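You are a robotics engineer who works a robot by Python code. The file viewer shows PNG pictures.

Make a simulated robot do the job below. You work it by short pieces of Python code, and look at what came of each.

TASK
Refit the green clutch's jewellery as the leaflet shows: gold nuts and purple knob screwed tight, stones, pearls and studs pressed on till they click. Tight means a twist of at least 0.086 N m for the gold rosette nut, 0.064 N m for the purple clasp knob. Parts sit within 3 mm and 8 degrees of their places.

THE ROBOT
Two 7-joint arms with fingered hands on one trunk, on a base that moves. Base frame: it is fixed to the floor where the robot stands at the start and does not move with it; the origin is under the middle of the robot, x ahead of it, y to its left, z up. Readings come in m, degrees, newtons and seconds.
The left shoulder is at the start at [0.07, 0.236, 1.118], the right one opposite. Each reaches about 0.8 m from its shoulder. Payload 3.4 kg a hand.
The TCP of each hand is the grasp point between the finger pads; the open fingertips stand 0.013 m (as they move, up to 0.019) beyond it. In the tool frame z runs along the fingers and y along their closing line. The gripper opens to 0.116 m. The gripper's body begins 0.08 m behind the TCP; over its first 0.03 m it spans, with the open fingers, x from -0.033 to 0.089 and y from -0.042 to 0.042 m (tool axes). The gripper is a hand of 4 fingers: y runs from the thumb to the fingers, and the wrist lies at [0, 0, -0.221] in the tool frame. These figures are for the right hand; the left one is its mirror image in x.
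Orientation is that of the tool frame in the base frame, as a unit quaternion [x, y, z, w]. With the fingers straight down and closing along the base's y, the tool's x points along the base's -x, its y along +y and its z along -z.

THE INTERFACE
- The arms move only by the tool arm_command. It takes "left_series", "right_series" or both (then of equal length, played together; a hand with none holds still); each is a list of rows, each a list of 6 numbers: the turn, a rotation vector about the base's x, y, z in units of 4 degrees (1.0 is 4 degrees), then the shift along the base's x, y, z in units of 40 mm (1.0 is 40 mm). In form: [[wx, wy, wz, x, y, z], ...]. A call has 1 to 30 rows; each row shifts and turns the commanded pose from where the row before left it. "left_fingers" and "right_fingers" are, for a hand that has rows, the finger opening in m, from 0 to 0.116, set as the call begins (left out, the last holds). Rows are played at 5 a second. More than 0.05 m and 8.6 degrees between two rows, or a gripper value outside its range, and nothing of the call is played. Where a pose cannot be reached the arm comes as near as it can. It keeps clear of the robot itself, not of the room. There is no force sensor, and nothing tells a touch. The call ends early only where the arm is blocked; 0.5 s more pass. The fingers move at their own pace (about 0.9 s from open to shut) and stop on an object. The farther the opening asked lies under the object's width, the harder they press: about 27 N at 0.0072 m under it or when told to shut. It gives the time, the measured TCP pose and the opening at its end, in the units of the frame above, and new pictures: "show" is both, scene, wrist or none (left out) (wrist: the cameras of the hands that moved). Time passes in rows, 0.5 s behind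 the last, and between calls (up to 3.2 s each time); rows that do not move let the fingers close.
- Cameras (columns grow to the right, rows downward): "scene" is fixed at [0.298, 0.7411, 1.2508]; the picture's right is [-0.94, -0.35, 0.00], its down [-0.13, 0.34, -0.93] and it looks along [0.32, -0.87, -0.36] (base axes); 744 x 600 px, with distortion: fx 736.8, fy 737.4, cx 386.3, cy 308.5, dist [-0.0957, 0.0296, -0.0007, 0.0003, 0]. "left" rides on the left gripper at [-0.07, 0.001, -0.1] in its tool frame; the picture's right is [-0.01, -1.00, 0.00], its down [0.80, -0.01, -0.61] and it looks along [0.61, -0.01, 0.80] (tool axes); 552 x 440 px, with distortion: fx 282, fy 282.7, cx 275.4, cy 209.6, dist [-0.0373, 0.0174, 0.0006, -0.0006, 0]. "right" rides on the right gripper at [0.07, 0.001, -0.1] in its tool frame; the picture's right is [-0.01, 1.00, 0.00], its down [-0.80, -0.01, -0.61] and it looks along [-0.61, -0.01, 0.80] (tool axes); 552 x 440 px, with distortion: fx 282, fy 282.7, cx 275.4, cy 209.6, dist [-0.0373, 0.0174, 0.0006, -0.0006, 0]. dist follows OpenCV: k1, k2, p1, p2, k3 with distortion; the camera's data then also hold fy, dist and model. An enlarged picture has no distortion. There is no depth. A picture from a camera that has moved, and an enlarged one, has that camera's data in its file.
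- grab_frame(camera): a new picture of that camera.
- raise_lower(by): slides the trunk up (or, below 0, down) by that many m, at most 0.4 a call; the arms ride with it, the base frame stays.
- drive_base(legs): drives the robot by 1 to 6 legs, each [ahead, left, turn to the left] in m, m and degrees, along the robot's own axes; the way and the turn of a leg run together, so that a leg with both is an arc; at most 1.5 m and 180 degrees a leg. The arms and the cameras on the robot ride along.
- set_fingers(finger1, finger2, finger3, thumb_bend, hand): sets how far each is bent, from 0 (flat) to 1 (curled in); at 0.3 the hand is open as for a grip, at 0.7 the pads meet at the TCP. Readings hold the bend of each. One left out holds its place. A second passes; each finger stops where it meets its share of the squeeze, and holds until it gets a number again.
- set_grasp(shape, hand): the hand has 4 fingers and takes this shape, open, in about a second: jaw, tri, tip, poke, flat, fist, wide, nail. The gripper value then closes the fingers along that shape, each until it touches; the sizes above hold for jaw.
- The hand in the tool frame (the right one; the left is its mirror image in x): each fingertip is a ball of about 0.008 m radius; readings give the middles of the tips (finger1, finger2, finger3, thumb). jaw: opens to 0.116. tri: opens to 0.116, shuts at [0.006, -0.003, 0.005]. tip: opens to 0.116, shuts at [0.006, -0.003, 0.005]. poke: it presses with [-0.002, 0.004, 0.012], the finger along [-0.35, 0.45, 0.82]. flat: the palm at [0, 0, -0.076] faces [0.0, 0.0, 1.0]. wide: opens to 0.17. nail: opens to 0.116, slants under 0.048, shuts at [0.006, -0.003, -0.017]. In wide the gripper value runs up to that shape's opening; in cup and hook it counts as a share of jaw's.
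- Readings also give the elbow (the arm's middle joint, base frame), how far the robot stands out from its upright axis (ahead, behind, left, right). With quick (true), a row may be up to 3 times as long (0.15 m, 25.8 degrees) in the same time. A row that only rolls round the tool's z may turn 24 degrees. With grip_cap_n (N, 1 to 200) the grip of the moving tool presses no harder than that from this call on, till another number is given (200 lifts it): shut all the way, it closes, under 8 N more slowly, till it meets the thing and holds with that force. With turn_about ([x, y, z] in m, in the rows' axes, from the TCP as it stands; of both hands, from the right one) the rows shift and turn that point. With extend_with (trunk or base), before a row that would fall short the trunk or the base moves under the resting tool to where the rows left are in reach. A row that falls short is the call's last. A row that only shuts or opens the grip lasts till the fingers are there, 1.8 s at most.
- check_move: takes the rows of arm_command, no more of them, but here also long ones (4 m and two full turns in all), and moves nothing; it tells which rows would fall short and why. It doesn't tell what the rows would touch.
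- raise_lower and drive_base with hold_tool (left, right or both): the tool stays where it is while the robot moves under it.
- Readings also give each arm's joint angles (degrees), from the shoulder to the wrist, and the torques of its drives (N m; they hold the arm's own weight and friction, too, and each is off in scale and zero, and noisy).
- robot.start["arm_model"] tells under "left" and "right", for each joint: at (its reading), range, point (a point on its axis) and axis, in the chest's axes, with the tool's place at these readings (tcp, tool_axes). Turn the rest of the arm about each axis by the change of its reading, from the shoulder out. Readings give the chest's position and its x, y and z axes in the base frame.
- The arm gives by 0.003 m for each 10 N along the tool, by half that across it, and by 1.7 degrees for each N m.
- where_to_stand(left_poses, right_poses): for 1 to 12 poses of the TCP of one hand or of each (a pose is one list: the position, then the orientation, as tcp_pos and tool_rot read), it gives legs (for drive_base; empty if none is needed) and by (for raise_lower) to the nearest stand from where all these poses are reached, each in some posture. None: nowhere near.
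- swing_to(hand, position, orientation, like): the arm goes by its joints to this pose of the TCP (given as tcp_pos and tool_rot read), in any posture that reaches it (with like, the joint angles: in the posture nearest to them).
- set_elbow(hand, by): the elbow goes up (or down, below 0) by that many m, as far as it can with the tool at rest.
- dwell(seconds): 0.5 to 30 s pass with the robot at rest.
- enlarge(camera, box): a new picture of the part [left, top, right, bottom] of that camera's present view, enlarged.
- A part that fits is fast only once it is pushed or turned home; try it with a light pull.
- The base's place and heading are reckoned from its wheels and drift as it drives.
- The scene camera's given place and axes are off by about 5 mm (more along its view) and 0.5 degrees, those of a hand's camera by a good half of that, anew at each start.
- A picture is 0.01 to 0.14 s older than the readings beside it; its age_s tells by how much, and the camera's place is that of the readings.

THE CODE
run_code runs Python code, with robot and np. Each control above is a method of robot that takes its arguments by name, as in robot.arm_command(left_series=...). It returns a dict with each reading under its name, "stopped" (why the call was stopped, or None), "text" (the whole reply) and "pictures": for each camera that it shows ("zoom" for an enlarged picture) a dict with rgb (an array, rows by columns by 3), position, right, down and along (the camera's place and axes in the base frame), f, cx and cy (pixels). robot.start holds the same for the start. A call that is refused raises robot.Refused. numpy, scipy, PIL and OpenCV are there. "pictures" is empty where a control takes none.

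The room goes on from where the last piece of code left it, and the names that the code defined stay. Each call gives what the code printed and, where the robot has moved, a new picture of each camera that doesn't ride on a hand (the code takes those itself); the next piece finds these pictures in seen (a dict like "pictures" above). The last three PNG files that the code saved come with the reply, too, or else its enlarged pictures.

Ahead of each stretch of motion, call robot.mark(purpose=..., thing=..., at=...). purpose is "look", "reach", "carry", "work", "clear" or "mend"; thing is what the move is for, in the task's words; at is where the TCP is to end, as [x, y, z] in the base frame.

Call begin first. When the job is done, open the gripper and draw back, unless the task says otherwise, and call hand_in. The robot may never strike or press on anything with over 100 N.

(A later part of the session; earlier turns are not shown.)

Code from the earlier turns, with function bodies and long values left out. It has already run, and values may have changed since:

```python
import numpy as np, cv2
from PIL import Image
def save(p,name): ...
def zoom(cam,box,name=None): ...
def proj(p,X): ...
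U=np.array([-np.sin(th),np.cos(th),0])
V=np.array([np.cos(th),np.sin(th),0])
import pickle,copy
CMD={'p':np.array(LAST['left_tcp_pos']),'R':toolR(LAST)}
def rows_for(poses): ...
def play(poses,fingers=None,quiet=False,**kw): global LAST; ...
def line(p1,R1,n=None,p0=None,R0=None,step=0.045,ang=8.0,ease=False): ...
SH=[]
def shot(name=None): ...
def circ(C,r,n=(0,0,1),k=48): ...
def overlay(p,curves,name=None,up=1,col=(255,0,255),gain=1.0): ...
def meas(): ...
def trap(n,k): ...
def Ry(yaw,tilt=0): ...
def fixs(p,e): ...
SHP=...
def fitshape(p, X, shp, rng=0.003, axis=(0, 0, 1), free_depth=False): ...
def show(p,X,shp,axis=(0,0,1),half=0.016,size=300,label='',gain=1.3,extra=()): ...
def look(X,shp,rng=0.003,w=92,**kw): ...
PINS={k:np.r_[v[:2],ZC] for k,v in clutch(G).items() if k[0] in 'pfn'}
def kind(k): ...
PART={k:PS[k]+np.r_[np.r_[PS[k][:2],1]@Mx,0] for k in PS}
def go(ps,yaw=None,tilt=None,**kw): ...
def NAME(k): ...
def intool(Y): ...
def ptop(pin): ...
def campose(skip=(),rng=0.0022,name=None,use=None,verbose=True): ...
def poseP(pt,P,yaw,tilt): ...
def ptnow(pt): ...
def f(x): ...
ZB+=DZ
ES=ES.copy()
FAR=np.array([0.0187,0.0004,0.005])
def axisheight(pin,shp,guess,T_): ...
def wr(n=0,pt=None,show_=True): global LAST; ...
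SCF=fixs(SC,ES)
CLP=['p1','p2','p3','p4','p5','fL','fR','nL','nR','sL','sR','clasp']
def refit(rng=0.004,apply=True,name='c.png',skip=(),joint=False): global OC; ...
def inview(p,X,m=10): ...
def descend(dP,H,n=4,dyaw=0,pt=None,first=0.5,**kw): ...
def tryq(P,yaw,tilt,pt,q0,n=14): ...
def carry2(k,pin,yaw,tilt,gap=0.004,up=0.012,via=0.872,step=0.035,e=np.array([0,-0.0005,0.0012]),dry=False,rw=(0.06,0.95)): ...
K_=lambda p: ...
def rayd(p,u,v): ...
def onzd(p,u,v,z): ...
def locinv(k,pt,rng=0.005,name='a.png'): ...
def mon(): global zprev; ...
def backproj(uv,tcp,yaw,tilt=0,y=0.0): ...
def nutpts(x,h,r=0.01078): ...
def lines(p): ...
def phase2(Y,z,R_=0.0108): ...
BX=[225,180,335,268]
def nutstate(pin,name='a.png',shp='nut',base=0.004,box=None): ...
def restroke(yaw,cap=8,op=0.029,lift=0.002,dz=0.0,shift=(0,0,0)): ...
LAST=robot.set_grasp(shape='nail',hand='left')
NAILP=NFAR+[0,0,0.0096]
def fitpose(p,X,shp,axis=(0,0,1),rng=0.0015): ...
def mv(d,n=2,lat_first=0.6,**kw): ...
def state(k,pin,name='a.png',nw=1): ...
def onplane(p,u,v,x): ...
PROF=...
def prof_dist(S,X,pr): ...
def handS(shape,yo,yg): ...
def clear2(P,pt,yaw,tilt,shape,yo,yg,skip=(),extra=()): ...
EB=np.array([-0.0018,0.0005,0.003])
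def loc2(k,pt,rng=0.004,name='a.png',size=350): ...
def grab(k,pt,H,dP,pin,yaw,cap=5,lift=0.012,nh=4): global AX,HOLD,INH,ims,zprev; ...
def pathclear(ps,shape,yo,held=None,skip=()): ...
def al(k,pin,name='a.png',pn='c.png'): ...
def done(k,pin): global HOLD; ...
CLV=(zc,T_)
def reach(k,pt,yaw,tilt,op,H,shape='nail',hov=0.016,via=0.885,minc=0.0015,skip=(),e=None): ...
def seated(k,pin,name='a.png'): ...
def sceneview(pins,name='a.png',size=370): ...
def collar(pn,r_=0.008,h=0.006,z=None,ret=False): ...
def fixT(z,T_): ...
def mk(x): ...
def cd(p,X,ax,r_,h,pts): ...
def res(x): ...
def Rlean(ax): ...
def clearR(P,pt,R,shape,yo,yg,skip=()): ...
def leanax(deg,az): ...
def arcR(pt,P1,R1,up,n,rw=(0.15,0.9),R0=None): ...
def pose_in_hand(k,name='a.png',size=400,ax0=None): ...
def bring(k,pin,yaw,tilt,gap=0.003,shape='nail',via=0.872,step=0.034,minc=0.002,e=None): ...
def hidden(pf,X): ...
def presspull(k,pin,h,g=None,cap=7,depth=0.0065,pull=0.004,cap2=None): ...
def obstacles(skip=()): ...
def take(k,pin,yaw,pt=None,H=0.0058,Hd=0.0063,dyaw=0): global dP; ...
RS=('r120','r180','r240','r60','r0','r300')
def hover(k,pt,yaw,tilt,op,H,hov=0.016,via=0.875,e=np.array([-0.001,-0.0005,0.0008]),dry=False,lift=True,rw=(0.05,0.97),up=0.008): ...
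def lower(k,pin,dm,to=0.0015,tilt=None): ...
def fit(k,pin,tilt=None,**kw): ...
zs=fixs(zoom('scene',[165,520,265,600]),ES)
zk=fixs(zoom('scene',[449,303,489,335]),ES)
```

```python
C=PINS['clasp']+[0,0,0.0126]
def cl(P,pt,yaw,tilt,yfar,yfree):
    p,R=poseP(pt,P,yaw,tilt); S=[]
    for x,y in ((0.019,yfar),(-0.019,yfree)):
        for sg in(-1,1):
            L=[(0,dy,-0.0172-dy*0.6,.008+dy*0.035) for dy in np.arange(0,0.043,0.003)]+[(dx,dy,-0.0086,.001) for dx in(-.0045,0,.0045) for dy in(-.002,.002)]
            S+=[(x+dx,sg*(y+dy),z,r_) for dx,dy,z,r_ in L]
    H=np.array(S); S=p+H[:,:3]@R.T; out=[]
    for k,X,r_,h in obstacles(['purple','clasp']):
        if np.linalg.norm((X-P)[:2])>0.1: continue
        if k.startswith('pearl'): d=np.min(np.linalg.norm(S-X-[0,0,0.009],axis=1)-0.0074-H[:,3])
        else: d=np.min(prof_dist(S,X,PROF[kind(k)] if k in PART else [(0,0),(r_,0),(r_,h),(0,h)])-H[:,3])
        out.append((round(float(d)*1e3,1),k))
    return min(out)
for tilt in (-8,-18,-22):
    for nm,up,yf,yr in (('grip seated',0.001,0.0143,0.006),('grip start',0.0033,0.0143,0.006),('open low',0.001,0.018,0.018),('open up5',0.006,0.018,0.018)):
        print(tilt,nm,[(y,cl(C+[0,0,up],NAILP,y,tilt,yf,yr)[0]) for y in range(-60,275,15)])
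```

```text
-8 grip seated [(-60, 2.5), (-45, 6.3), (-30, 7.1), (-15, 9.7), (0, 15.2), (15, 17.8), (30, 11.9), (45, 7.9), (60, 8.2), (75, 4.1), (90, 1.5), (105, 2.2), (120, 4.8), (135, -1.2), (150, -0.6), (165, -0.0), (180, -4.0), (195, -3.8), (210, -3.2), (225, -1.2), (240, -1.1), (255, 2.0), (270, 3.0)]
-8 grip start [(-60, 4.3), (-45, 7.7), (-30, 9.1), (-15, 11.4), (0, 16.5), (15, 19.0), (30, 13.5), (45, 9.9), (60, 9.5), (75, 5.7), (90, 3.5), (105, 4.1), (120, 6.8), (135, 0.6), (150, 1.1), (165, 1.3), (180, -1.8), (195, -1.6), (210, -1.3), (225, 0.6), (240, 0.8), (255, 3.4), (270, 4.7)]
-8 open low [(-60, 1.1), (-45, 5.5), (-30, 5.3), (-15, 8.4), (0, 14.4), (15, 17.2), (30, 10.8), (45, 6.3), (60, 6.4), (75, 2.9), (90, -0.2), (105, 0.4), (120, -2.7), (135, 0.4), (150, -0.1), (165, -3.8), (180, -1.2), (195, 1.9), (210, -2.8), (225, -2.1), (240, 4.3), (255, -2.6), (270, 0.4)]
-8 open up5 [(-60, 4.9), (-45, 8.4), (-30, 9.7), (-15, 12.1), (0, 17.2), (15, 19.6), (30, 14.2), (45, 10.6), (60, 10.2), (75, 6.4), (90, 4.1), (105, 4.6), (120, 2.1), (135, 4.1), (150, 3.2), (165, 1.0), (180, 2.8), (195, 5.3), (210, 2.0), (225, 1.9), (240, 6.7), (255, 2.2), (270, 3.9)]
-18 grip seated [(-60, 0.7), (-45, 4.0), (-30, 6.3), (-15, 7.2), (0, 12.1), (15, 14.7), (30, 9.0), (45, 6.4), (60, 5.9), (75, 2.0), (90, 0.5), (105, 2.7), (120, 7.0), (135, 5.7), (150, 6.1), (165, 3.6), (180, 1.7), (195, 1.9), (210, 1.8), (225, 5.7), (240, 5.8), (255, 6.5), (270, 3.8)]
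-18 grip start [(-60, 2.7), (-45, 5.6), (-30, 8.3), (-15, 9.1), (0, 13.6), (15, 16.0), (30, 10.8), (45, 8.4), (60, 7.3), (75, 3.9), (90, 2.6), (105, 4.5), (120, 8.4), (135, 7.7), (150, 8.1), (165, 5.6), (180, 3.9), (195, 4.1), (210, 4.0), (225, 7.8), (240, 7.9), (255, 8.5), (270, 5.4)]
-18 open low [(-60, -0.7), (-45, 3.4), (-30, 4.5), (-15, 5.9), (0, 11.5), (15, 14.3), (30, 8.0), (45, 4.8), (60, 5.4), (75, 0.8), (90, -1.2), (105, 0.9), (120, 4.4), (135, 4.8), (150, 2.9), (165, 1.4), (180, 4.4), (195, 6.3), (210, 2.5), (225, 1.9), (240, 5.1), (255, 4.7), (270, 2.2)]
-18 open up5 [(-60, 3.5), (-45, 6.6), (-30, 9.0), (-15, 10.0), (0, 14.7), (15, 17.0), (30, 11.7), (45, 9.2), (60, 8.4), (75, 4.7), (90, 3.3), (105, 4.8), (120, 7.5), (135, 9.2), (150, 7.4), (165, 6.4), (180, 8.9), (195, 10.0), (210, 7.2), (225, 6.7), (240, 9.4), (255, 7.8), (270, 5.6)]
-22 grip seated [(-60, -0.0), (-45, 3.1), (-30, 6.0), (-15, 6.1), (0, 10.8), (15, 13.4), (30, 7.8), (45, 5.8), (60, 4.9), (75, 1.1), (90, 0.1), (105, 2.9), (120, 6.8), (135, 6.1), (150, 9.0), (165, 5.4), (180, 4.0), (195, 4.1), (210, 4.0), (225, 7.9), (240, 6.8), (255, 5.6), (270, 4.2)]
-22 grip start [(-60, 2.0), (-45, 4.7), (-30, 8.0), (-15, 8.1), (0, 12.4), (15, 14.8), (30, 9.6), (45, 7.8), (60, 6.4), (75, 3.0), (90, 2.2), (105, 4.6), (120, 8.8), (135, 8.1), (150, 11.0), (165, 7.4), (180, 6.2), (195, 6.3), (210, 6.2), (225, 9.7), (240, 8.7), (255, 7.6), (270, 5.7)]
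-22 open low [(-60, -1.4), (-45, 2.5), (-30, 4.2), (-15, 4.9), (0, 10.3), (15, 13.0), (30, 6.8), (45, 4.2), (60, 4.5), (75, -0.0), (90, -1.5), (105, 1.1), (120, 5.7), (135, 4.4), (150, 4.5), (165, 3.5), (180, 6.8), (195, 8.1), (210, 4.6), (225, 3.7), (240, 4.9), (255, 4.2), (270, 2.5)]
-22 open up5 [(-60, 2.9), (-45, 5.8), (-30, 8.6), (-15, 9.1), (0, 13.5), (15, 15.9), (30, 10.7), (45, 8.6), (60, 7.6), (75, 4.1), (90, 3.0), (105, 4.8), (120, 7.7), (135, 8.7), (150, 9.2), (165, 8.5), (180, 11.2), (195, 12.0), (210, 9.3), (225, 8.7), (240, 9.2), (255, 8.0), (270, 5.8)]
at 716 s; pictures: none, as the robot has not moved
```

```python
q=np.array(LAST['left_joint angles'],float); qq,e=tryq(C,215,-20,NAILP,q,n=14); 
for y in (250,200,150,100,50,0,-45):
    qq,e=tryq(C,y,-20,NAILP,qq,n=8); print(y,np.round(qq),np.round(e,4) if np.ndim(e)==0 else np.round(np.max(e),4))
print([j['range'] for j in robot.start['arm_model']['left']['joints']] if 'joints' in robot.start['arm_model']['left'] else robot.start['arm_model']['left'].keys())
ps=hover('purple',NAILP,125,-20,0.028,0.0134,hov=0.02,via=0.875,e=EB,dry=True); print(len(ps),robot.check_move(left_series=rows_for(ps))['text'])
print(LAST['right_tcp_pos'])
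```

```text
250 [ 70.  85. -89.  35. -63.  94. 125.] 0.1472
200 [ 68.  82. -83.  36. -83.  99.  82.] 0.1607
150 [ 170.  118. -147.   53.   21. -115.  172.] 1.0279
100 [  67.  101.  -86.   78.   78.  -75. -170.] 0.4633
50 [ -43.  140.  -55.   86.   36.   24. -114.] 0.6237
0 [ 50. 111. -83.  79. 119. -45.  67.] 0.0
-45 [  89.   93. -147.   28.  164.  -91.  172.] 0.8822
dict_keys(['at', 'range', 'point', 'axis', 'slides', 'tcp', 'tool_axes'])
16 every row is in reach
left fingertips at the last pose, as now bent (base frame): [[0.534, -0.328, 0.845], [0.554, -0.357, 0.832], [0.566, -0.349, 0.832], [0.544, -0.321, 0.844]]
[0.4146, -0.6142, 1.1055]
at 716 s; pictures: scene
```

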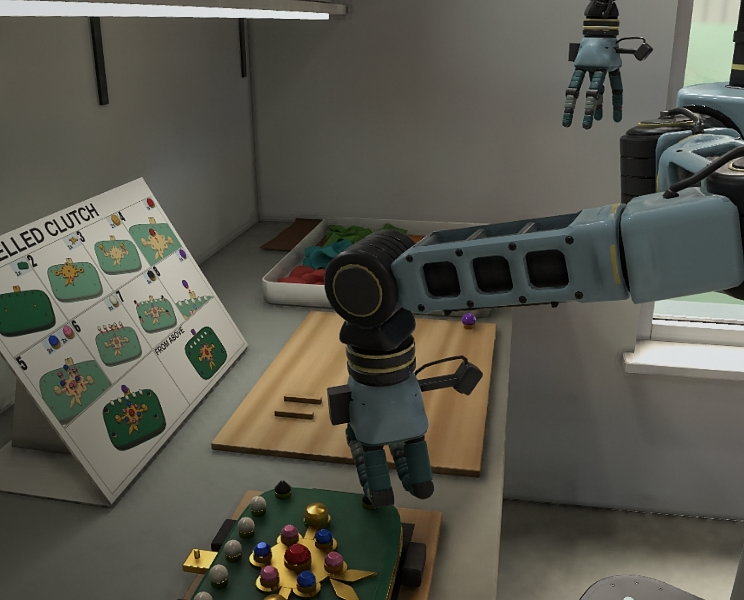

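```python
print(robot.start['arm_model']['left']['range'])
for tilt in (-20,-16,-8):
    ps=[(CMD['p']+[0,0,0.04],CMD['R'])]+line(*poseP(NAILP,C+[0,0,0.03],250,tilt),n=5,p0=CMD['p']+[0,0,0.04])+[poseP(NAILP,C,y,tilt) for y in np.linspace(250,-45,22)]
    print(tilt,robot.check_move(left_series=rows_for(ps))['text'][:900])
```

```text
[[-66.0, 170.0], [-23.0, 147.0], [-147.0, 147.0], [2.0, 144.0], [-164.0, 164.0], [-115.0, 115.0], [-172.0, 172.0]]
-20 every row is in reach
left fingertips at the last pose, as now bent (base frame): [[0.651, 0.302, 0.863], [0.626, 0.328, 0.85], [0.616, 0.318, 0.85], [0.642, 0.293, 0.862]]
-16 every row is in reach
left fingertips at the last pose, as now bent (base frame): [[0.652, 0.301, 0.86], [0.626, 0.327, 0.851], [0.616, 0.317, 0.851], [0.643, 0.292, 0.86]]
-8 every row is in reach
left fingertips at the last pose, as now bent (base frame): [[0.654, 0.299, 0.856], [0.627, 0.326, 0.851], [0.617, 0.316, 0.851], [0.645, 0.29, 0.856]]
at 716 s; pictures: scene
```

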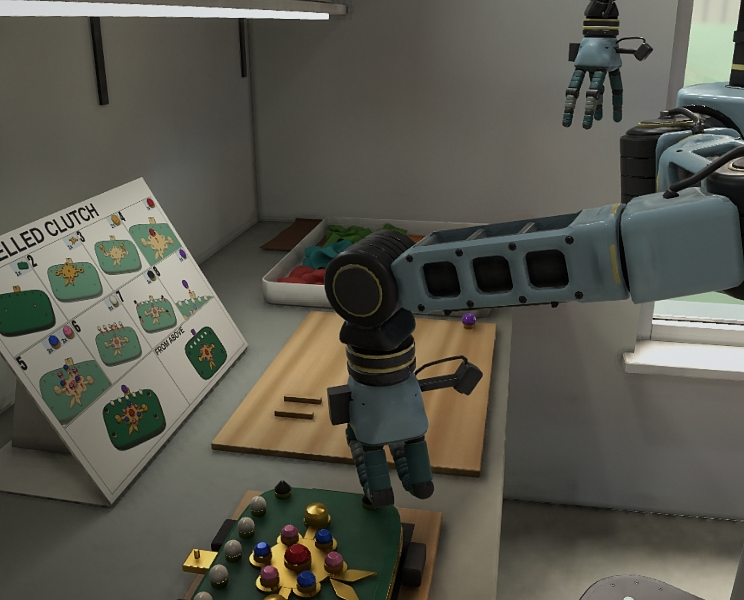

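```python
dP=reach('purple',NAILP,125,-19,0.028,0.0134,hov=0.02,via=0.875,skip=['petal','stud2'],minc=0.002)
if dP is not None: M=refit(joint=True,skip=RS); print({k:np.round((M[k]-PINS[k])*1e3,2).tolist() for k in M}); save(SH[-1]['full'],'b.png')
```

```text
rows 16 clear (0.012, 'clutch', 1)
t 720.5 tcp [0.5462, -0.333, 0.8215] err mm [-1.1  1.9  2.4] rot err [-0.02  0.21  0.18] yaw 125.1 open 0.0271 stop None
   q [79.7, 18.3, -92.9, 88.5, -88.9, 99.2, 124.7] tau [10.08, -0.09, 4.94, 0.25, 0.12, 0.37, -0.05] elb z 1.0688 chest z 1.1183
purple moved [0.9 0.7 0. ] sc 0.43 pinch-part [-1.   1.8 31.6] in tool [-12.2  -0.1 -29.2] (reading dz 0.6 size dz 2.5 )
all shift mm [-0.01  0.01] turn -0.0 {'p1': 0.27, 'p2': 0.18, 'p3': 0.11, 'p4': 0.06, 'p5': 0.11, 'fR': 0.43, 'nR': 0.21, 'rc': 0.15}
{'p1': [0.02, 0.27, 0.0], 'p2': [0.01, 0.18, 0.0], 'p3': [-0.01, 0.11, 0.0], 'p4': [-0.06, 0.01, -0.0], 'p5': [-0.05, -0.1, -0.0], 'fR': [0.11, -0.42, 0.0], 'nR': [-0.05, -0.2, 0.0], 'rc': [0.02, 0.14, 0.0]}
at 721 s; pictures: scene, a.png, c.png, b.png
```

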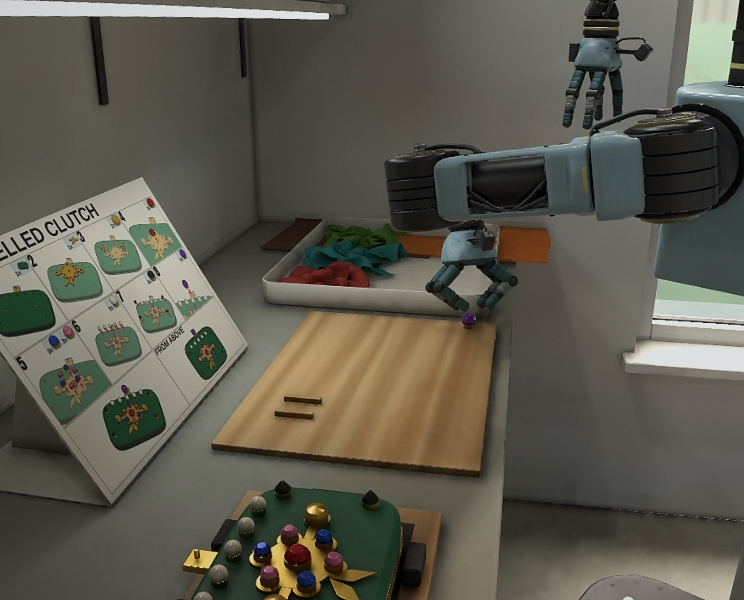

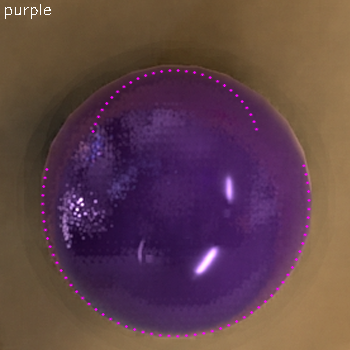

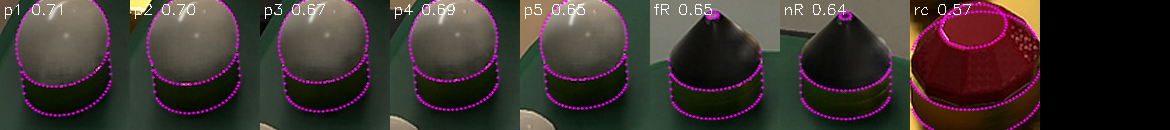

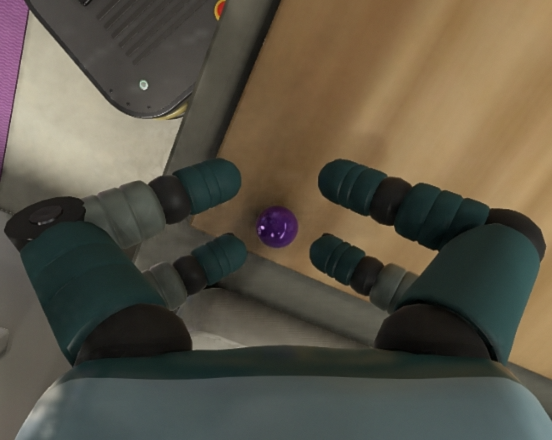

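```python
KN=[('front',0.0104,0.0083,1),('ball',0.01125,0.0126)]
shot(); Y,sc,z=look(PART['purple'],KN,rng=0.003,w=110); Yf,scf=fitshape(z,Y,KN,rng=0.0005,free_depth=True); print(Y,sc,(Yf-Y)*1e3,scf)
u,v=proj(SCF,Y+[0,0,0.012]); zk=fixs(zoom('scene',[u-20,v-16,u+20,v+16]),ES); zk['_c']={}
KS=KN+[('front',0.0077,0,1),('side',0.0077,0,0.004)]; Ys,scs=fitshape(zk,Y,KS,0.006); print('scene',(Ys-Y)*1e3,scs)
Image.fromarray(np.hstack([show(z,Y,KN,size=450),show(zk,Ys,KS,size=450,half=0.018)])).save('a.png')
```

```text
[ 0.5576 -0.3503  0.7898] 0.4536160389012902 [-0.273   0.3658  1.0796] 0.4812235349340178
scene [ 2.3207 -3.3117 -0.    ] 0.5620325163886968
at 721 s; pictures: a.png
```

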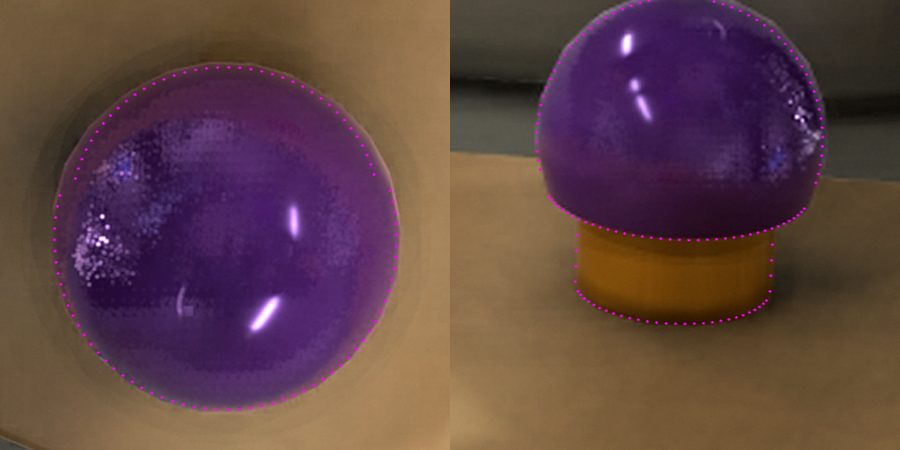

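```python
SHP['knob']=[('front',0.0105,0.0083,1),('ball',0.01125,0.0126)]
dP,sc,Y2=loc2('purple',NAILP,rng=0.003,name=None)
r=descend(dP,0.0138,n=3,pt=NAILP); dP,sc,Y2=loc2('purple',NAILP,rng=0.003); print(LAST['left_fingertips'])
u,v=proj(SCF,Y+[0,0,0.012]); zk=fixs(zoom('scene',[u-35,v-28,u+35,v+28]),ES); overlay(zk,[circ(Ys+[0,0,0.0126],0.01125)],'b.png',gain=1.5);
```

```text
purple moved [-0.  0.  0.] sc 0.47 pinch-part [-1.1  1.9 32.2] in tool [-12.6  -0.1 -29.7] (reading dz 0.6 size dz 0.7 )
t 721.6 tcp [0.5487, -0.3352, 0.803] err mm [0.3 1.6 2.3] rot err [-0.02  0.21  0.18] yaw 125.1 open 0.0271 stop None
   q [78.1, 17.1, -94.1, 86.2, -90.3, 97.6, 123.5] tau [9.73, -0.4, 5.77, 0.23, 0.11, 0.3, 0.06] elb z 1.0605 chest z 1.1183
purple moved [-0.6 -0.8  0. ] sc 0.49 pinch-part [ 1.  -1.1 13.2] in tool [ -2.9  -0.1 -12.9] (reading dz 1.2 size dz 0.9 )
[[-0.0186, 0.0223, -0.0169], [0.0198, 0.022, -0.017], [0.0188, -0.0223, -0.0171], [-0.0192, -0.0218, -0.0176]]
at 722 s; pictures: scene, a.png, b.png
```

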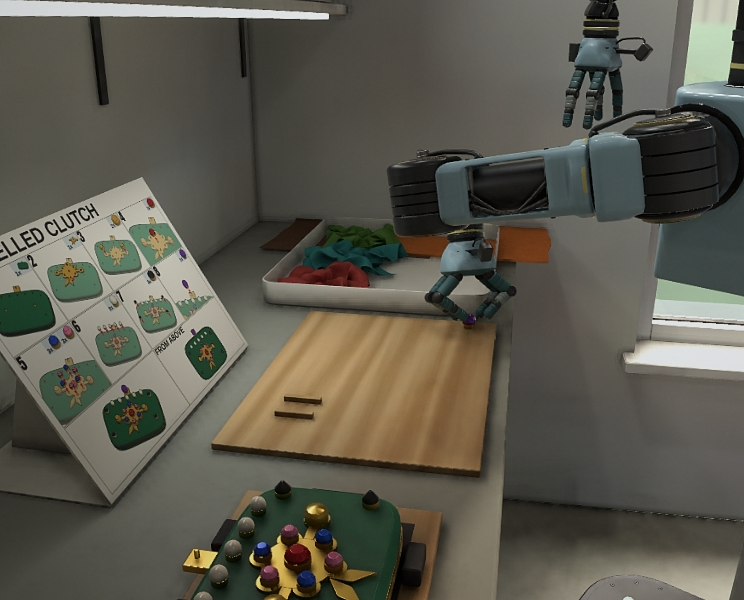

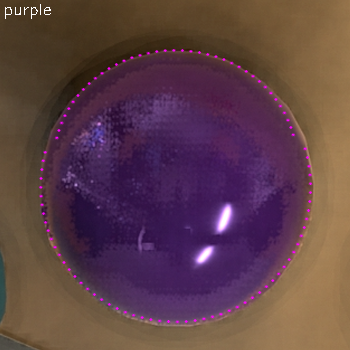

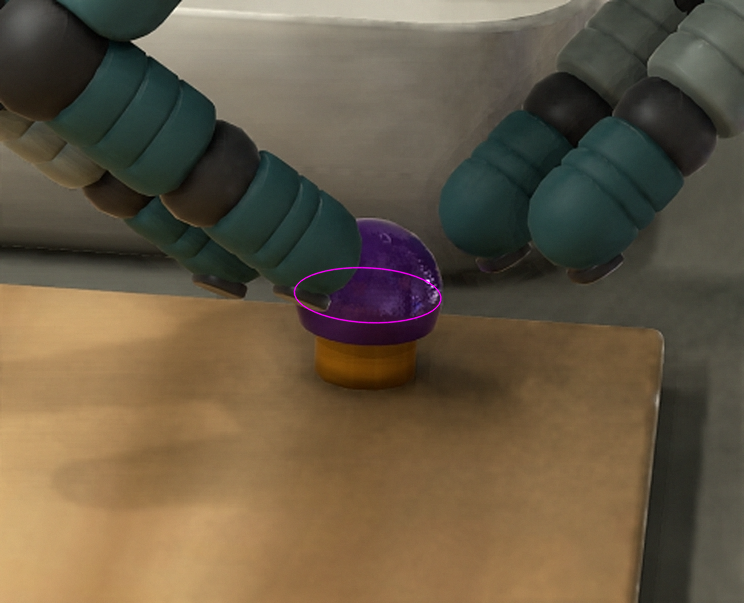

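```python
ps=line(CMD['p']+[-0.0008,0.0009,-0.0010],CMD['R'],n=1)
r=play(ps+[ps[-1]]*4,fingers=0.0,grip_cap_n=5); print(r['left_fingertips'])
dP,sc,Y2=loc2('purple',NAILP,rng=0.003); INH=intool(Y2); print(INH); ims=[];zprev=None; mon()
zk=fixs(zoom('scene',[u-35,v-28,u+35,v+28]),ES); overlay(zk,[],'b.png',gain=1.5);
```

```text
t 723.1 tcp [0.547, -0.3348, 0.8014] err mm [-0.6  1.1  1.7] rot err [-0.02  0.21  0.18] yaw 125.1 open 0.0035 stop None
   q [78.0, 17.4, -94.2, 86.7, -90.4, 97.4, 123.7] tau [10.5, -0.45, 5.33, 0.45, 0.2, 0.42, 0.07] elb z 1.06 chest z 1.1183
[[-0.0187, 0.0067, -0.0172], [0.0194, 0.0142, -0.0182], [0.019, -0.0139, -0.0178], [-0.0187, -0.0057, -0.0184]]
purple moved [-0.2 -0.2  0. ] sc 0.44 pinch-part [-0.3 -0.6 12.6] in tool [ -3.7   0.6 -12. ] (reading dz 0.2 size dz -0.0 )
[ 0.0224 -0.0002  0.0044]
   t 723.1 drift None [  6.7 -17.2  14.2 -18.2 -13.9 -17.8  -5.7 -18.4]
at 723 s; pictures: scene, a.png, b.png
```

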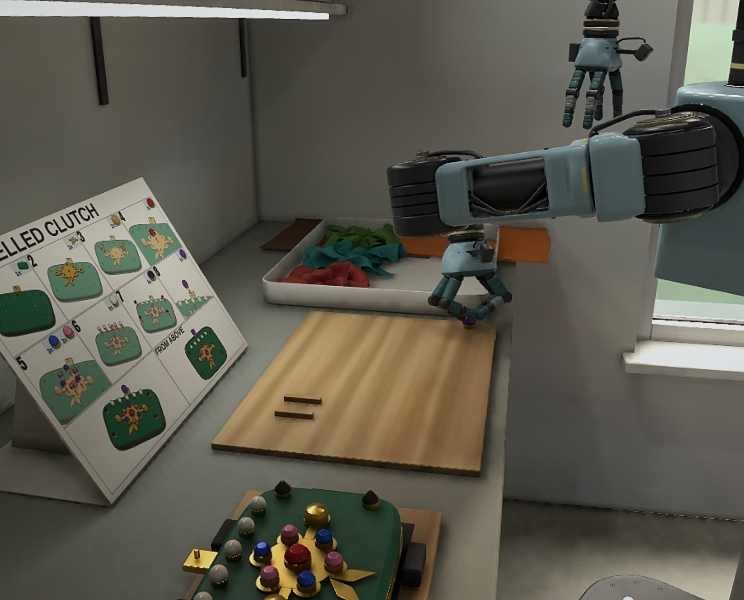

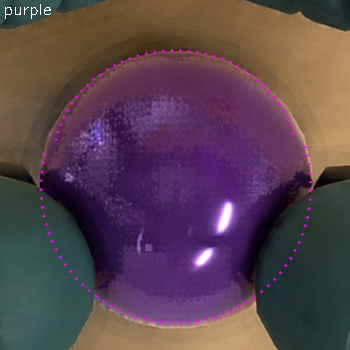

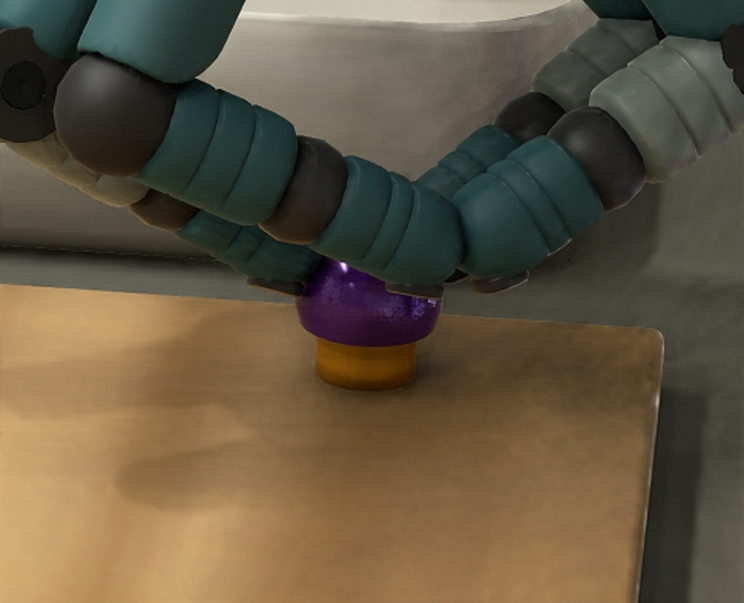

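```python
HOLD='purple'; robot.mark(purpose='carry',thing=NAME('purple'),at=[float(x) for x in PINS['clasp']-Ry(245,-19)@INH])
p0=CMD['p'].copy(); r=play([(p0+[0,0,0.014*a],CMD['R']) for a in (0.35,1)]); print(r['left_fingertips']); mon(); Image.fromarray(np.hstack(ims)).save('a.png')
zk=fixs(zoom('scene',[u-35,v-34,u+35,v+22]),ES); zk['_c']={}; Yk,sck=fitshape(zk,Ys+[0,0,0.014],KS,0.004); print((Yk-Ys)*1e3,sck); Image.fromarray(show(zk,Yk,KS,size=500,half=0.025,gain=1.5)).save('b.png')
shot(); tp,Rt=meas(); Y,sc,z=look(tp+Rt@INH,SHP['knob'],rng=0.002,w=110); print('in hand change',np.round((intool(Y)-INH)*1e3,2),sc)
```

```text
t 724.2 tcp [0.5463, -0.3341, 0.8149] err mm [-1.3  1.8  1.2] rot err [-0.02  0.21  0.18] yaw 125.1 open 0.0012 stop None
   q [79.2, 17.7, -93.3, 87.6, -89.4, 98.7, 124.3] tau [10.93, -0.89, 5.4, -0.08, 0.17, 0.5, 0.02] elb z 1.0687 chest z 1.1183
[[-0.0187, 0.0067, -0.0172], [0.0191, 0.0088, -0.0209], [0.0187, -0.0102, -0.0203], [-0.0187, -0.0057, -0.0184]]
   t 724.2 drift (np.float64(0.51), np.float64(-0.33), 0.397) [  6.7 -17.2   8.8 -20.9 -10.2 -20.3  -5.7 -18.4]
[-0.6868 -9.1326 14.    ] 0.23110607300001032
in hand change [ 1.69 -1.89 -0.58] 0.17313100909999543
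at 724 s; pictures: scene, a.png, b.png
```

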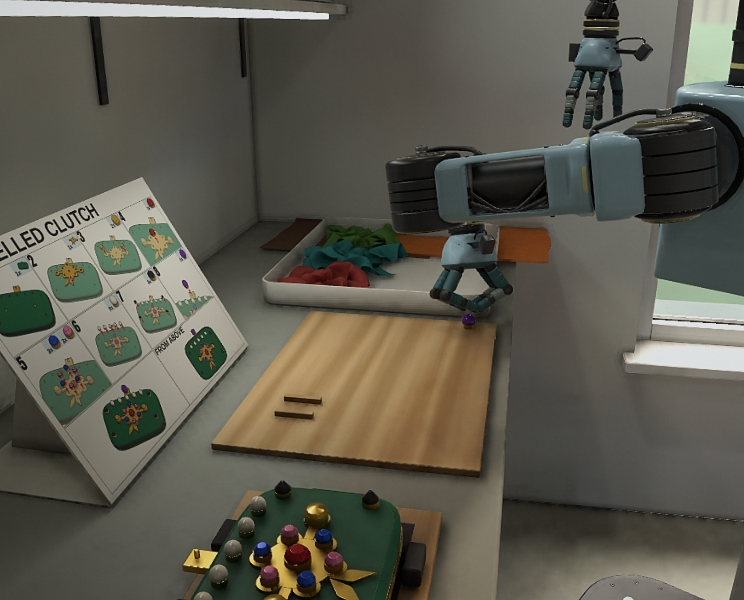

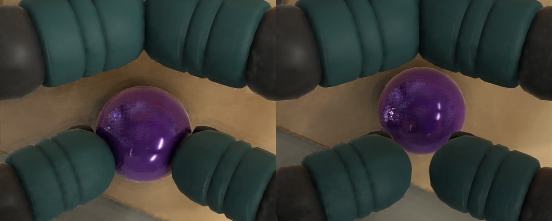

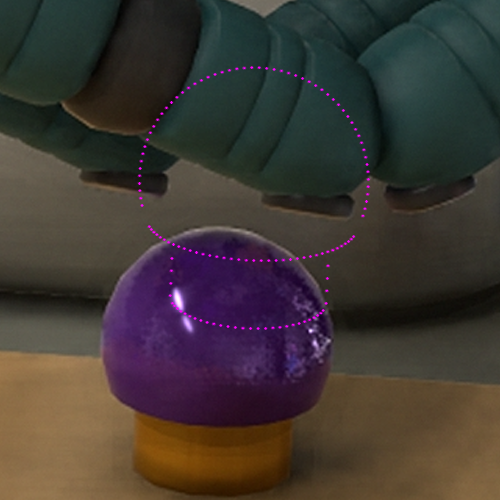

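```python
HOLD=None
robot.mark(purpose='mend',thing=NAME('purple'),at=[float(x) for x in poseP(FAR,PART['purple']+[0,0,0.0133],110,-8)[0]])
P0=PART['purple']+[0,0,0.034]
ps=line(*poseP(FAR,P0,110,-8),n=3,ease=False); print([np.round((p+R@NAILP)[2]-ZB,3) for p,R in ps])
r=go(ps,110,-8)
if r is not None:
    LAST=robot.set_grasp(shape='jaw',hand='left'); print(LAST['left_fingertips'])
    dP,sc,Y2=loc2('purple',FAR,rng=0.004)
```

```text
[np.float64(0.032), np.float64(0.039), np.float64(0.046)]
t 725.4 tcp [0.5502, -0.3335, 0.8325] err mm [-0.9  0.9  1.1] rot err [0.1  0.32 0.28] yaw 110.2 open 0.0 stop None
   q [81.4, 25.0, -92.0, 101.2, -95.1, 93.2, 115.1] tau [10.49, -0.63, 5.45, -0.04, 0.15, 0.38, 0.1] elb z 1.0778 chest z 1.1183
[[-0.0193, 0.0634, 0.0061], [0.0199, 0.062, 0.005], [0.0184, -0.0634, 0.0067], [-0.0186, -0.065, 0.0047]]
purple moved [1.5 0.9 0. ] sc 0.5 pinch-part [-3.1 -0.6 35.1] in tool [ -5.6   3.2 -34.6] (reading dz -1.4 size dz 2.4 )
at 726 s; pictures: scene, a.png
```

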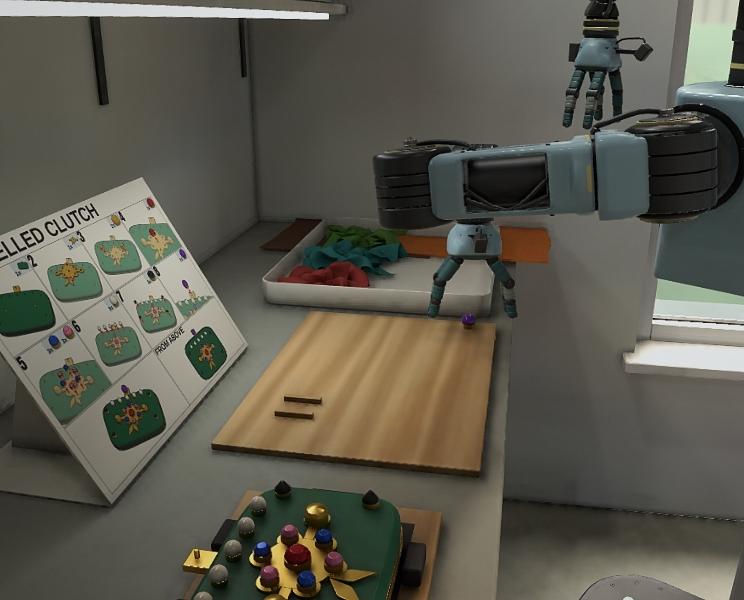

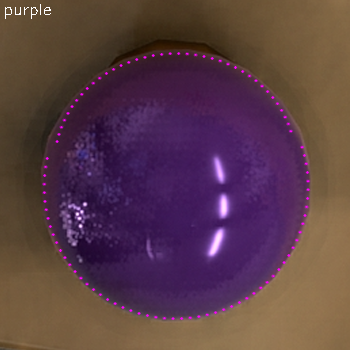

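```python
SHP['knob']=[('front',0.0106,0.0083,1),('ball',0.0114,0.0126)]
dP,sc,Y2=loc2('purple',FAR,rng=0.003,name=None)
r=descend(dP*[0.9,0.9,1],0.0133,n=4,pt=FAR,fingers=0.034); dP,sc,Y2=loc2('purple',FAR,rng=0.003); print(LAST['left_fingertips'])
zk=fixs(zoom('scene',[u-35,v-28,u+35,v+28]),ES); overlay(zk,[circ(Ys+[0,0,0.0126],0.01125)],'b.png',gain=1.5);
```

```text
purple moved [-0.2  0.2  0. ] sc 0.56 pinch-part [-3.  -0.6 35.6] in tool [ -5.6   3.2 -35.2] (reading dz -1.4 size dz 0.9 )
t 727.8 tcp [0.5525, -0.3321, 0.8098] err mm [-1.3  1.8  0.8] rot err [0.26 0.35 0.28] yaw 110.2 open 0.0375 stop None
   q [79.4, 24.8, -93.7, 99.6, -97.4, 91.1, 113.8] tau [9.67, 0.02, 5.41, 0.91, 0.09, 0.25, 0.07] elb z 1.0705 chest z 1.1183
purple moved [ 0.1 -0.1  0. ] sc 0.54 pinch-part [ 0.5  1.3 12.4] in tool [ -2.8  -0.9 -12.1] (reading dz -0.0 size dz 0.1 )
[[-0.0182, 0.028, 0.005], [0.0193, 0.0276, 0.0044], [0.0191, -0.0277, 0.0047], [-0.0189, -0.0262, 0.0047]]
at 728 s; pictures: scene, a.png, b.png
```

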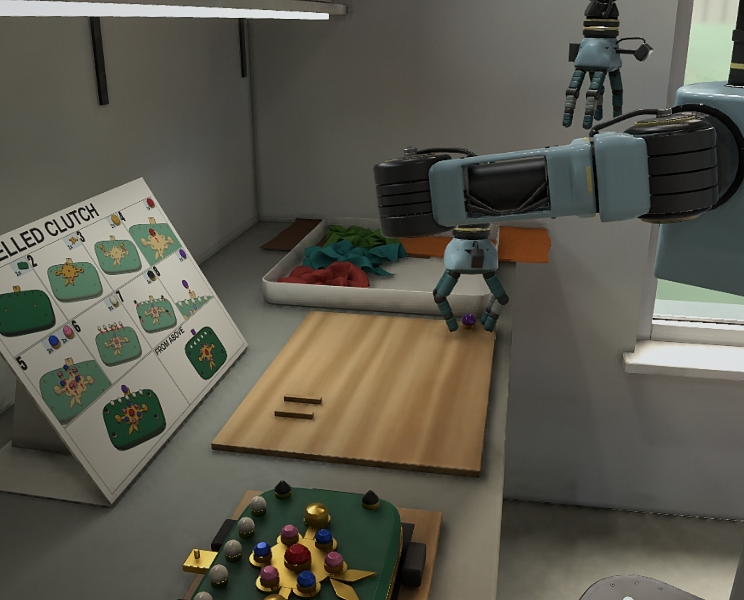

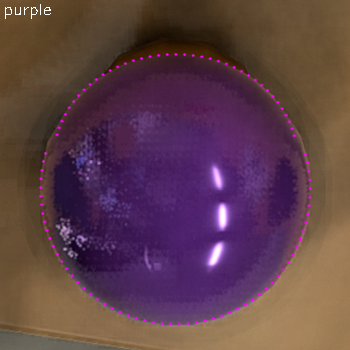

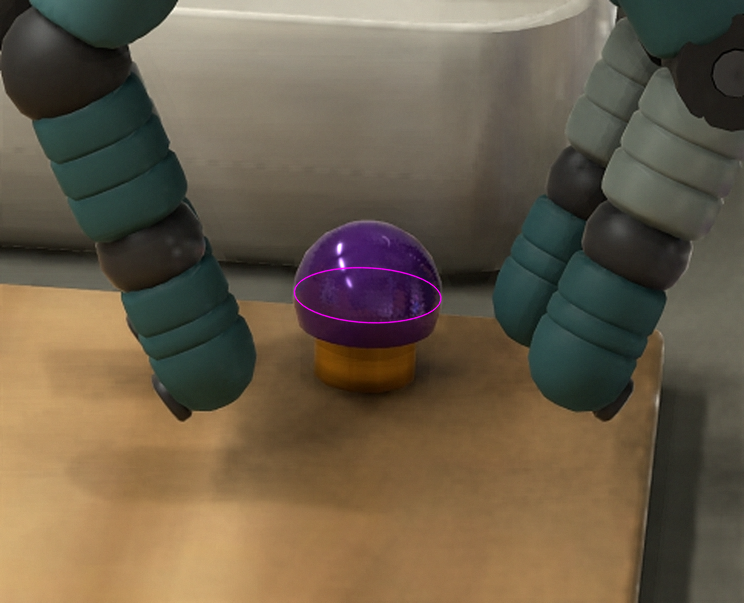

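```python
ps=line(CMD['p']+[-0.0004,-0.0011,0.0002],CMD['R'],n=1)
r=play(ps+[ps[-1]]*5,fingers=0.0,grip_cap_n=6); print(r['left_fingertips'])
dP,sc,Y2=loc2('purple',FAR,rng=0.003); INH=intool(Y2); print(INH); ims=[];zprev=None; BF=[206,190,346,302]; mon()
t=np.array(r['left_fingertips'])*1e3
if np.linalg.norm(dP[:2])<0.0014 and 0.0115<dP[2]<0.0145 and t[1,1]-t[2,1]<37:
    HOLD='purple'; robot.mark(purpose='carry',thing=NAME('purple'),at=[float(x) for x in PINS['clasp']-Ry(68,-8)@INH])
    p0=CMD['p'].copy(); r=play([(p0+[0,0,0.012*a],CMD['R']) for a in (0.35,1)]); print(r['left_fingertips']); mon()
    zk=fixs(zoom('scene',[u-35,v-34,u+35,v+22]),ES); overlay(zk,[],'b.png',gain=1.5)
Image.fromarray(np.hstack(ims)).save('c.png')
```

```text
t 729.6 tcp [0.5536, -0.3332, 0.8105] err mm [0.2 1.8 1.3] rot err [0.26 0.35 0.28] yaw 110.2 open 0.0047 stop None
   q [79.5, 24.6, -93.7, 99.5, -97.4, 91.1, 113.9] tau [9.69, -0.21, 5.35, 0.28, 0.07, 0.26, 0.0] elb z 1.0712 chest z 1.1183
[[-0.0184, 0.0059, 0.0044], [0.0185, 0.0166, 0.0045], [0.0185, -0.0187, 0.0038], [-0.019, -0.0056, 0.0037]]
purple moved [ 0.1 -0.6  0. ] sc 0.52 pinch-part [-0.9  0.4 13. ] in tool [ -2.5   0.8 -12.8] (reading dz -0.7 size dz 1.4 )
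[ 0.0212 -0.0004  0.0178]
   t 729.6 drift None [  5.9   4.4  16.6   4.5 -18.7   3.8  -5.6   3.7]
t 730.6 tcp [0.5532, -0.3306, 0.8225] err mm [-0.2  4.4  1.3] rot err [0.16 0.42 0.19] yaw 110.1 open 0.0042 stop None
   q [80.4, 25.0, -92.8, 100.5, -96.3, 92.3, 114.2] tau [10.25, -0.44, 5.86, 0.01, 0.16, 0.38, 0.1] elb z 1.0746 chest z 1.1183
[[-0.0184, 0.0065, 0.0037], [0.0185, 0.0166, 0.0045], [0.0186, -0.0174, 0.0037], [-0.019, -0.0056, 0.0037]]
   t 730.6 drift (np.float64(0.22), np.float64(-0.1), 0.868) [  6.5   3.7  16.6   4.5 -17.4   3.7  -5.6   3.7]
at 731 s; pictures: scene, a.png, b.png, c.png
```

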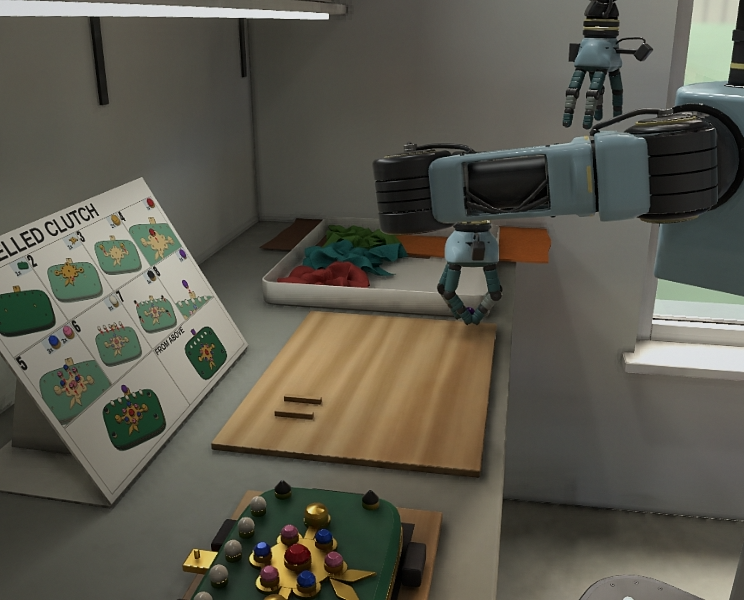

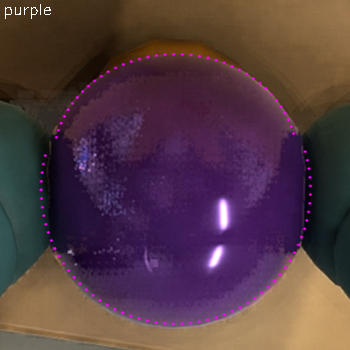

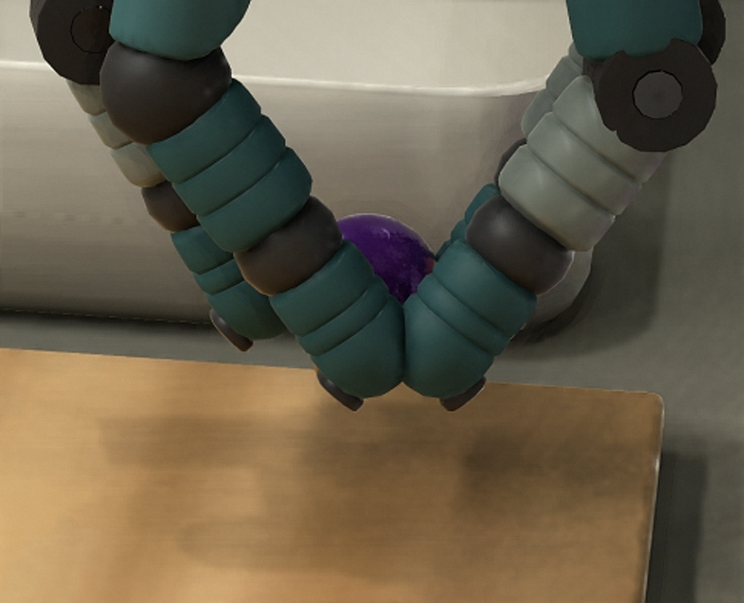

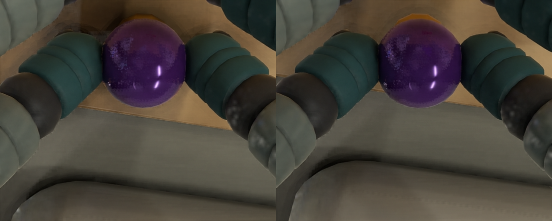

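```python
z0k=zprev; EC=np.array([-0.0015,0.001,0.0016])
dm=bring('purple','clasp',66,-8,shape='jaw',via=0.872,step=0.036)
mon(); zs=fixs(zoom('scene',[150,510,260,600]),ES); overlay(zs,[circ(ptop('clasp'),0.0015)],'b.png',gain=1.4);
```

```text
rows 23 clear (0.0033, 'clutch', 23)
t 736.3 tcp [0.634, 0.3358, 0.8585] err mm [0.  1.2 2.8] rot err [0.18 0.3  0.54] yaw 66.5 open 0.0041 stop None
   q [82.9, 103.5, -91.8, 72.0, -92.5, 77.5, -36.1] tau [1.83, 1.28, 5.9, -0.75, -0.05, 0.01, 0.07] elb z 1.1176 chest z 1.1132
[[18.5, 16.6, 4.5], [18.6, -17.4, 3.7]]
cam corr mm [-0.47  0.05 -0.24] mrad [0.4 0.3 0.6] pins {'nutB': 0.65, 'pearl5': 0.03, 'pearl1': 0.05, 'pearl2': 0.07, 'stud1': 0.09}
in hand change [ 0.14 -0.04 -0.02] sc 0.56 | part - pin top [-0.04 -0.05  3.27] free [0.35 0.78 4.85]
   t 736.3 drift (np.int64(-6), np.int64(-20), 0.34207338094711304) [  6.5   3.7  16.6   4.5 -17.4   3.7  -5.6   3.7]
at 736 s; pictures: scene, c.png, a.png, b.png
```

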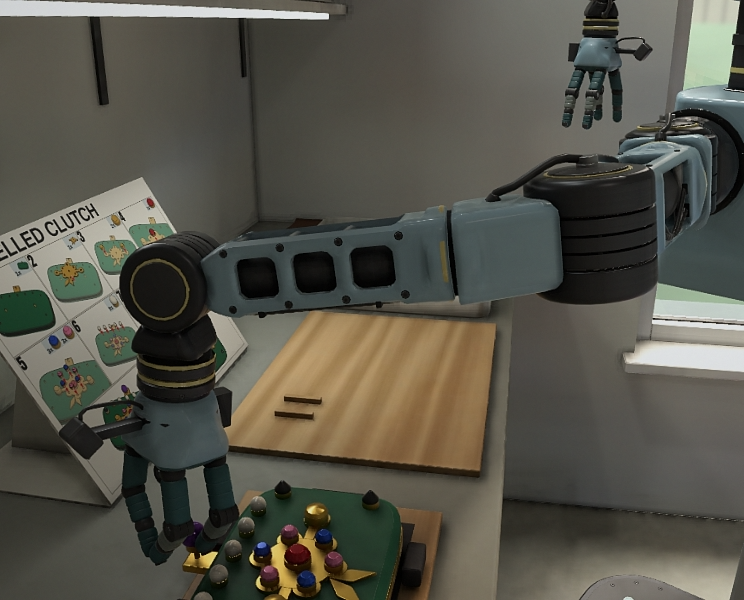

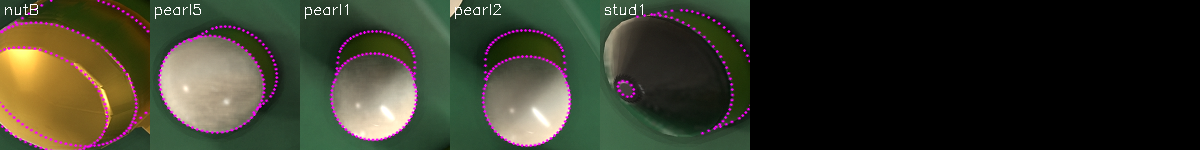

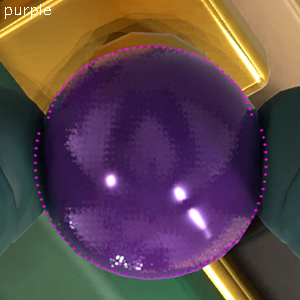

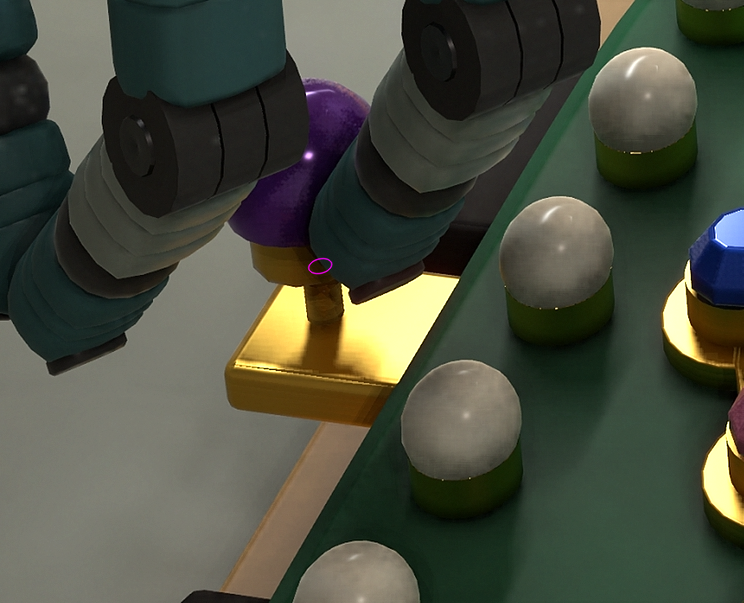

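```python
def knobstate(name='b.png',nw=0):
    shot(); T_,n=campose(skip=['clasp','nutA','nutB'],verbose=False); tp,Rt=meas()
    h,lat,I,sc=axisheight('clasp',SHP['knob'],tp+Rt@INH,T_)
    print('n',n,'gap',round(h*1e3,2),'lat',round(lat*1e3,2),'sc',round(sc,2),'| pinch - tab',np.round((T_(tp+Rt@FAR)-PINS['clasp'])*1e3,1),'tips',np.round(np.array(LAST['left_fingertips'])[1:3,1:]*1e3,1).tolist())
    if nw is not None: wr(nw,FAR)
    zs=fixs(zoom('scene',[160,520,250,593]),ES); a=overlay(zs,[circ(PINS['clasp'],0.0077)],gain=1.4); b=zoom('left',BX)['rgb']
    Image.fromarray(np.hstack([cv2.resize(a,(546,443)),b])).save(name); return h,T_(tp+Rt@FAR)-PINS['clasp']
r=mv([-0.0001,-0.0002,-0.0102],n=4,lat_first=0.25)
h,pp=knobstate(nw=1)
```

```text
t 737.2 tcp [0.6335, 0.3349, 0.8479] err mm [-0.4  0.5  2.4] rot err [0.18 0.3  0.54] yaw 66.5 open 0.0041 stop None
   q [82.2, 103.3, -93.1, 72.1, -91.8, 75.7, -35.8] tau [2.42, 1.28, 4.9, -0.26, 0.23, 0.02, 0.09] elb z 1.1184 chest z 1.1133
n 4 gap 2.96 lat 0.05 sc 0.57 | pinch - tab [-0.6  0.3 14.6] tips [[16.6, 4.5], [-17.4, 3.7]]
   force on world N [-0.7 -1.6 -0.2] twist 0.01 +- 0.028
at 738 s; pictures: scene, b.png
```

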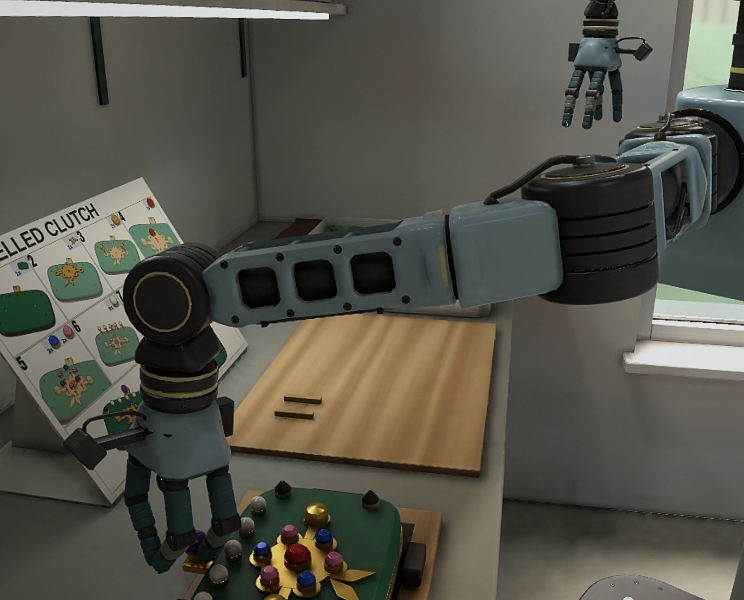

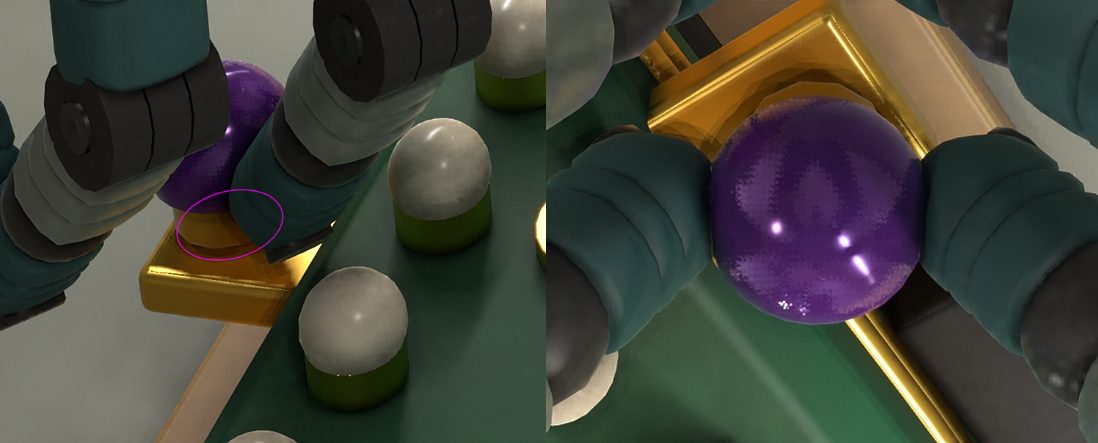

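```python
SIDE=FAR; TURNED=0
robot.mark(purpose='work',thing=NAME('purple'),at=[float(x) for x in poseP(FAR,ptnow(FAR),-42,-8)[0]])
ps=[(CMD['p']+[0.0003,0,-0.0008],CMD['R'])]; CMD0=copy.deepcopy(CMD); P=ptnow(FAR)+[0.0003,0,-0.0008]
ps+=[poseP(FAR,P+[0,0,-0.0002*a],66-108*a,-8) for a in trap(8,1)]
r=go(ps,-42,-8,quick=True,fingers=0.0,grip_cap_n=10); TURNED+=108
h,pp=knobstate(nw=2)
```

```text
t 740.0 tcp [0.6401, 0.3077, 0.8478] err mm [0.6 1.7 3.3] rot err [-0.04 -0.32  0.56] yaw -41.5 open 0.004 stop None
   q [89.1, 102.8, -98.7, 67.0, -78.9, 77.0, -151.0] tau [1.02, -0.16, 4.77, -0.04, 0.04, 0.8, 0.13] elb z 1.1123 chest z 1.1149
n 5 gap 2.91 lat -0.03 sc 0.52 | pinch - tab [-0.1 -0.1 13.8] tips [[16.6, 4.5], [-16.3, 4.4]]
   force on world N [-3.1 -1.1 -0.6] twist -0.039 +- 0.023
at 741 s; pictures: scene, b.png
```

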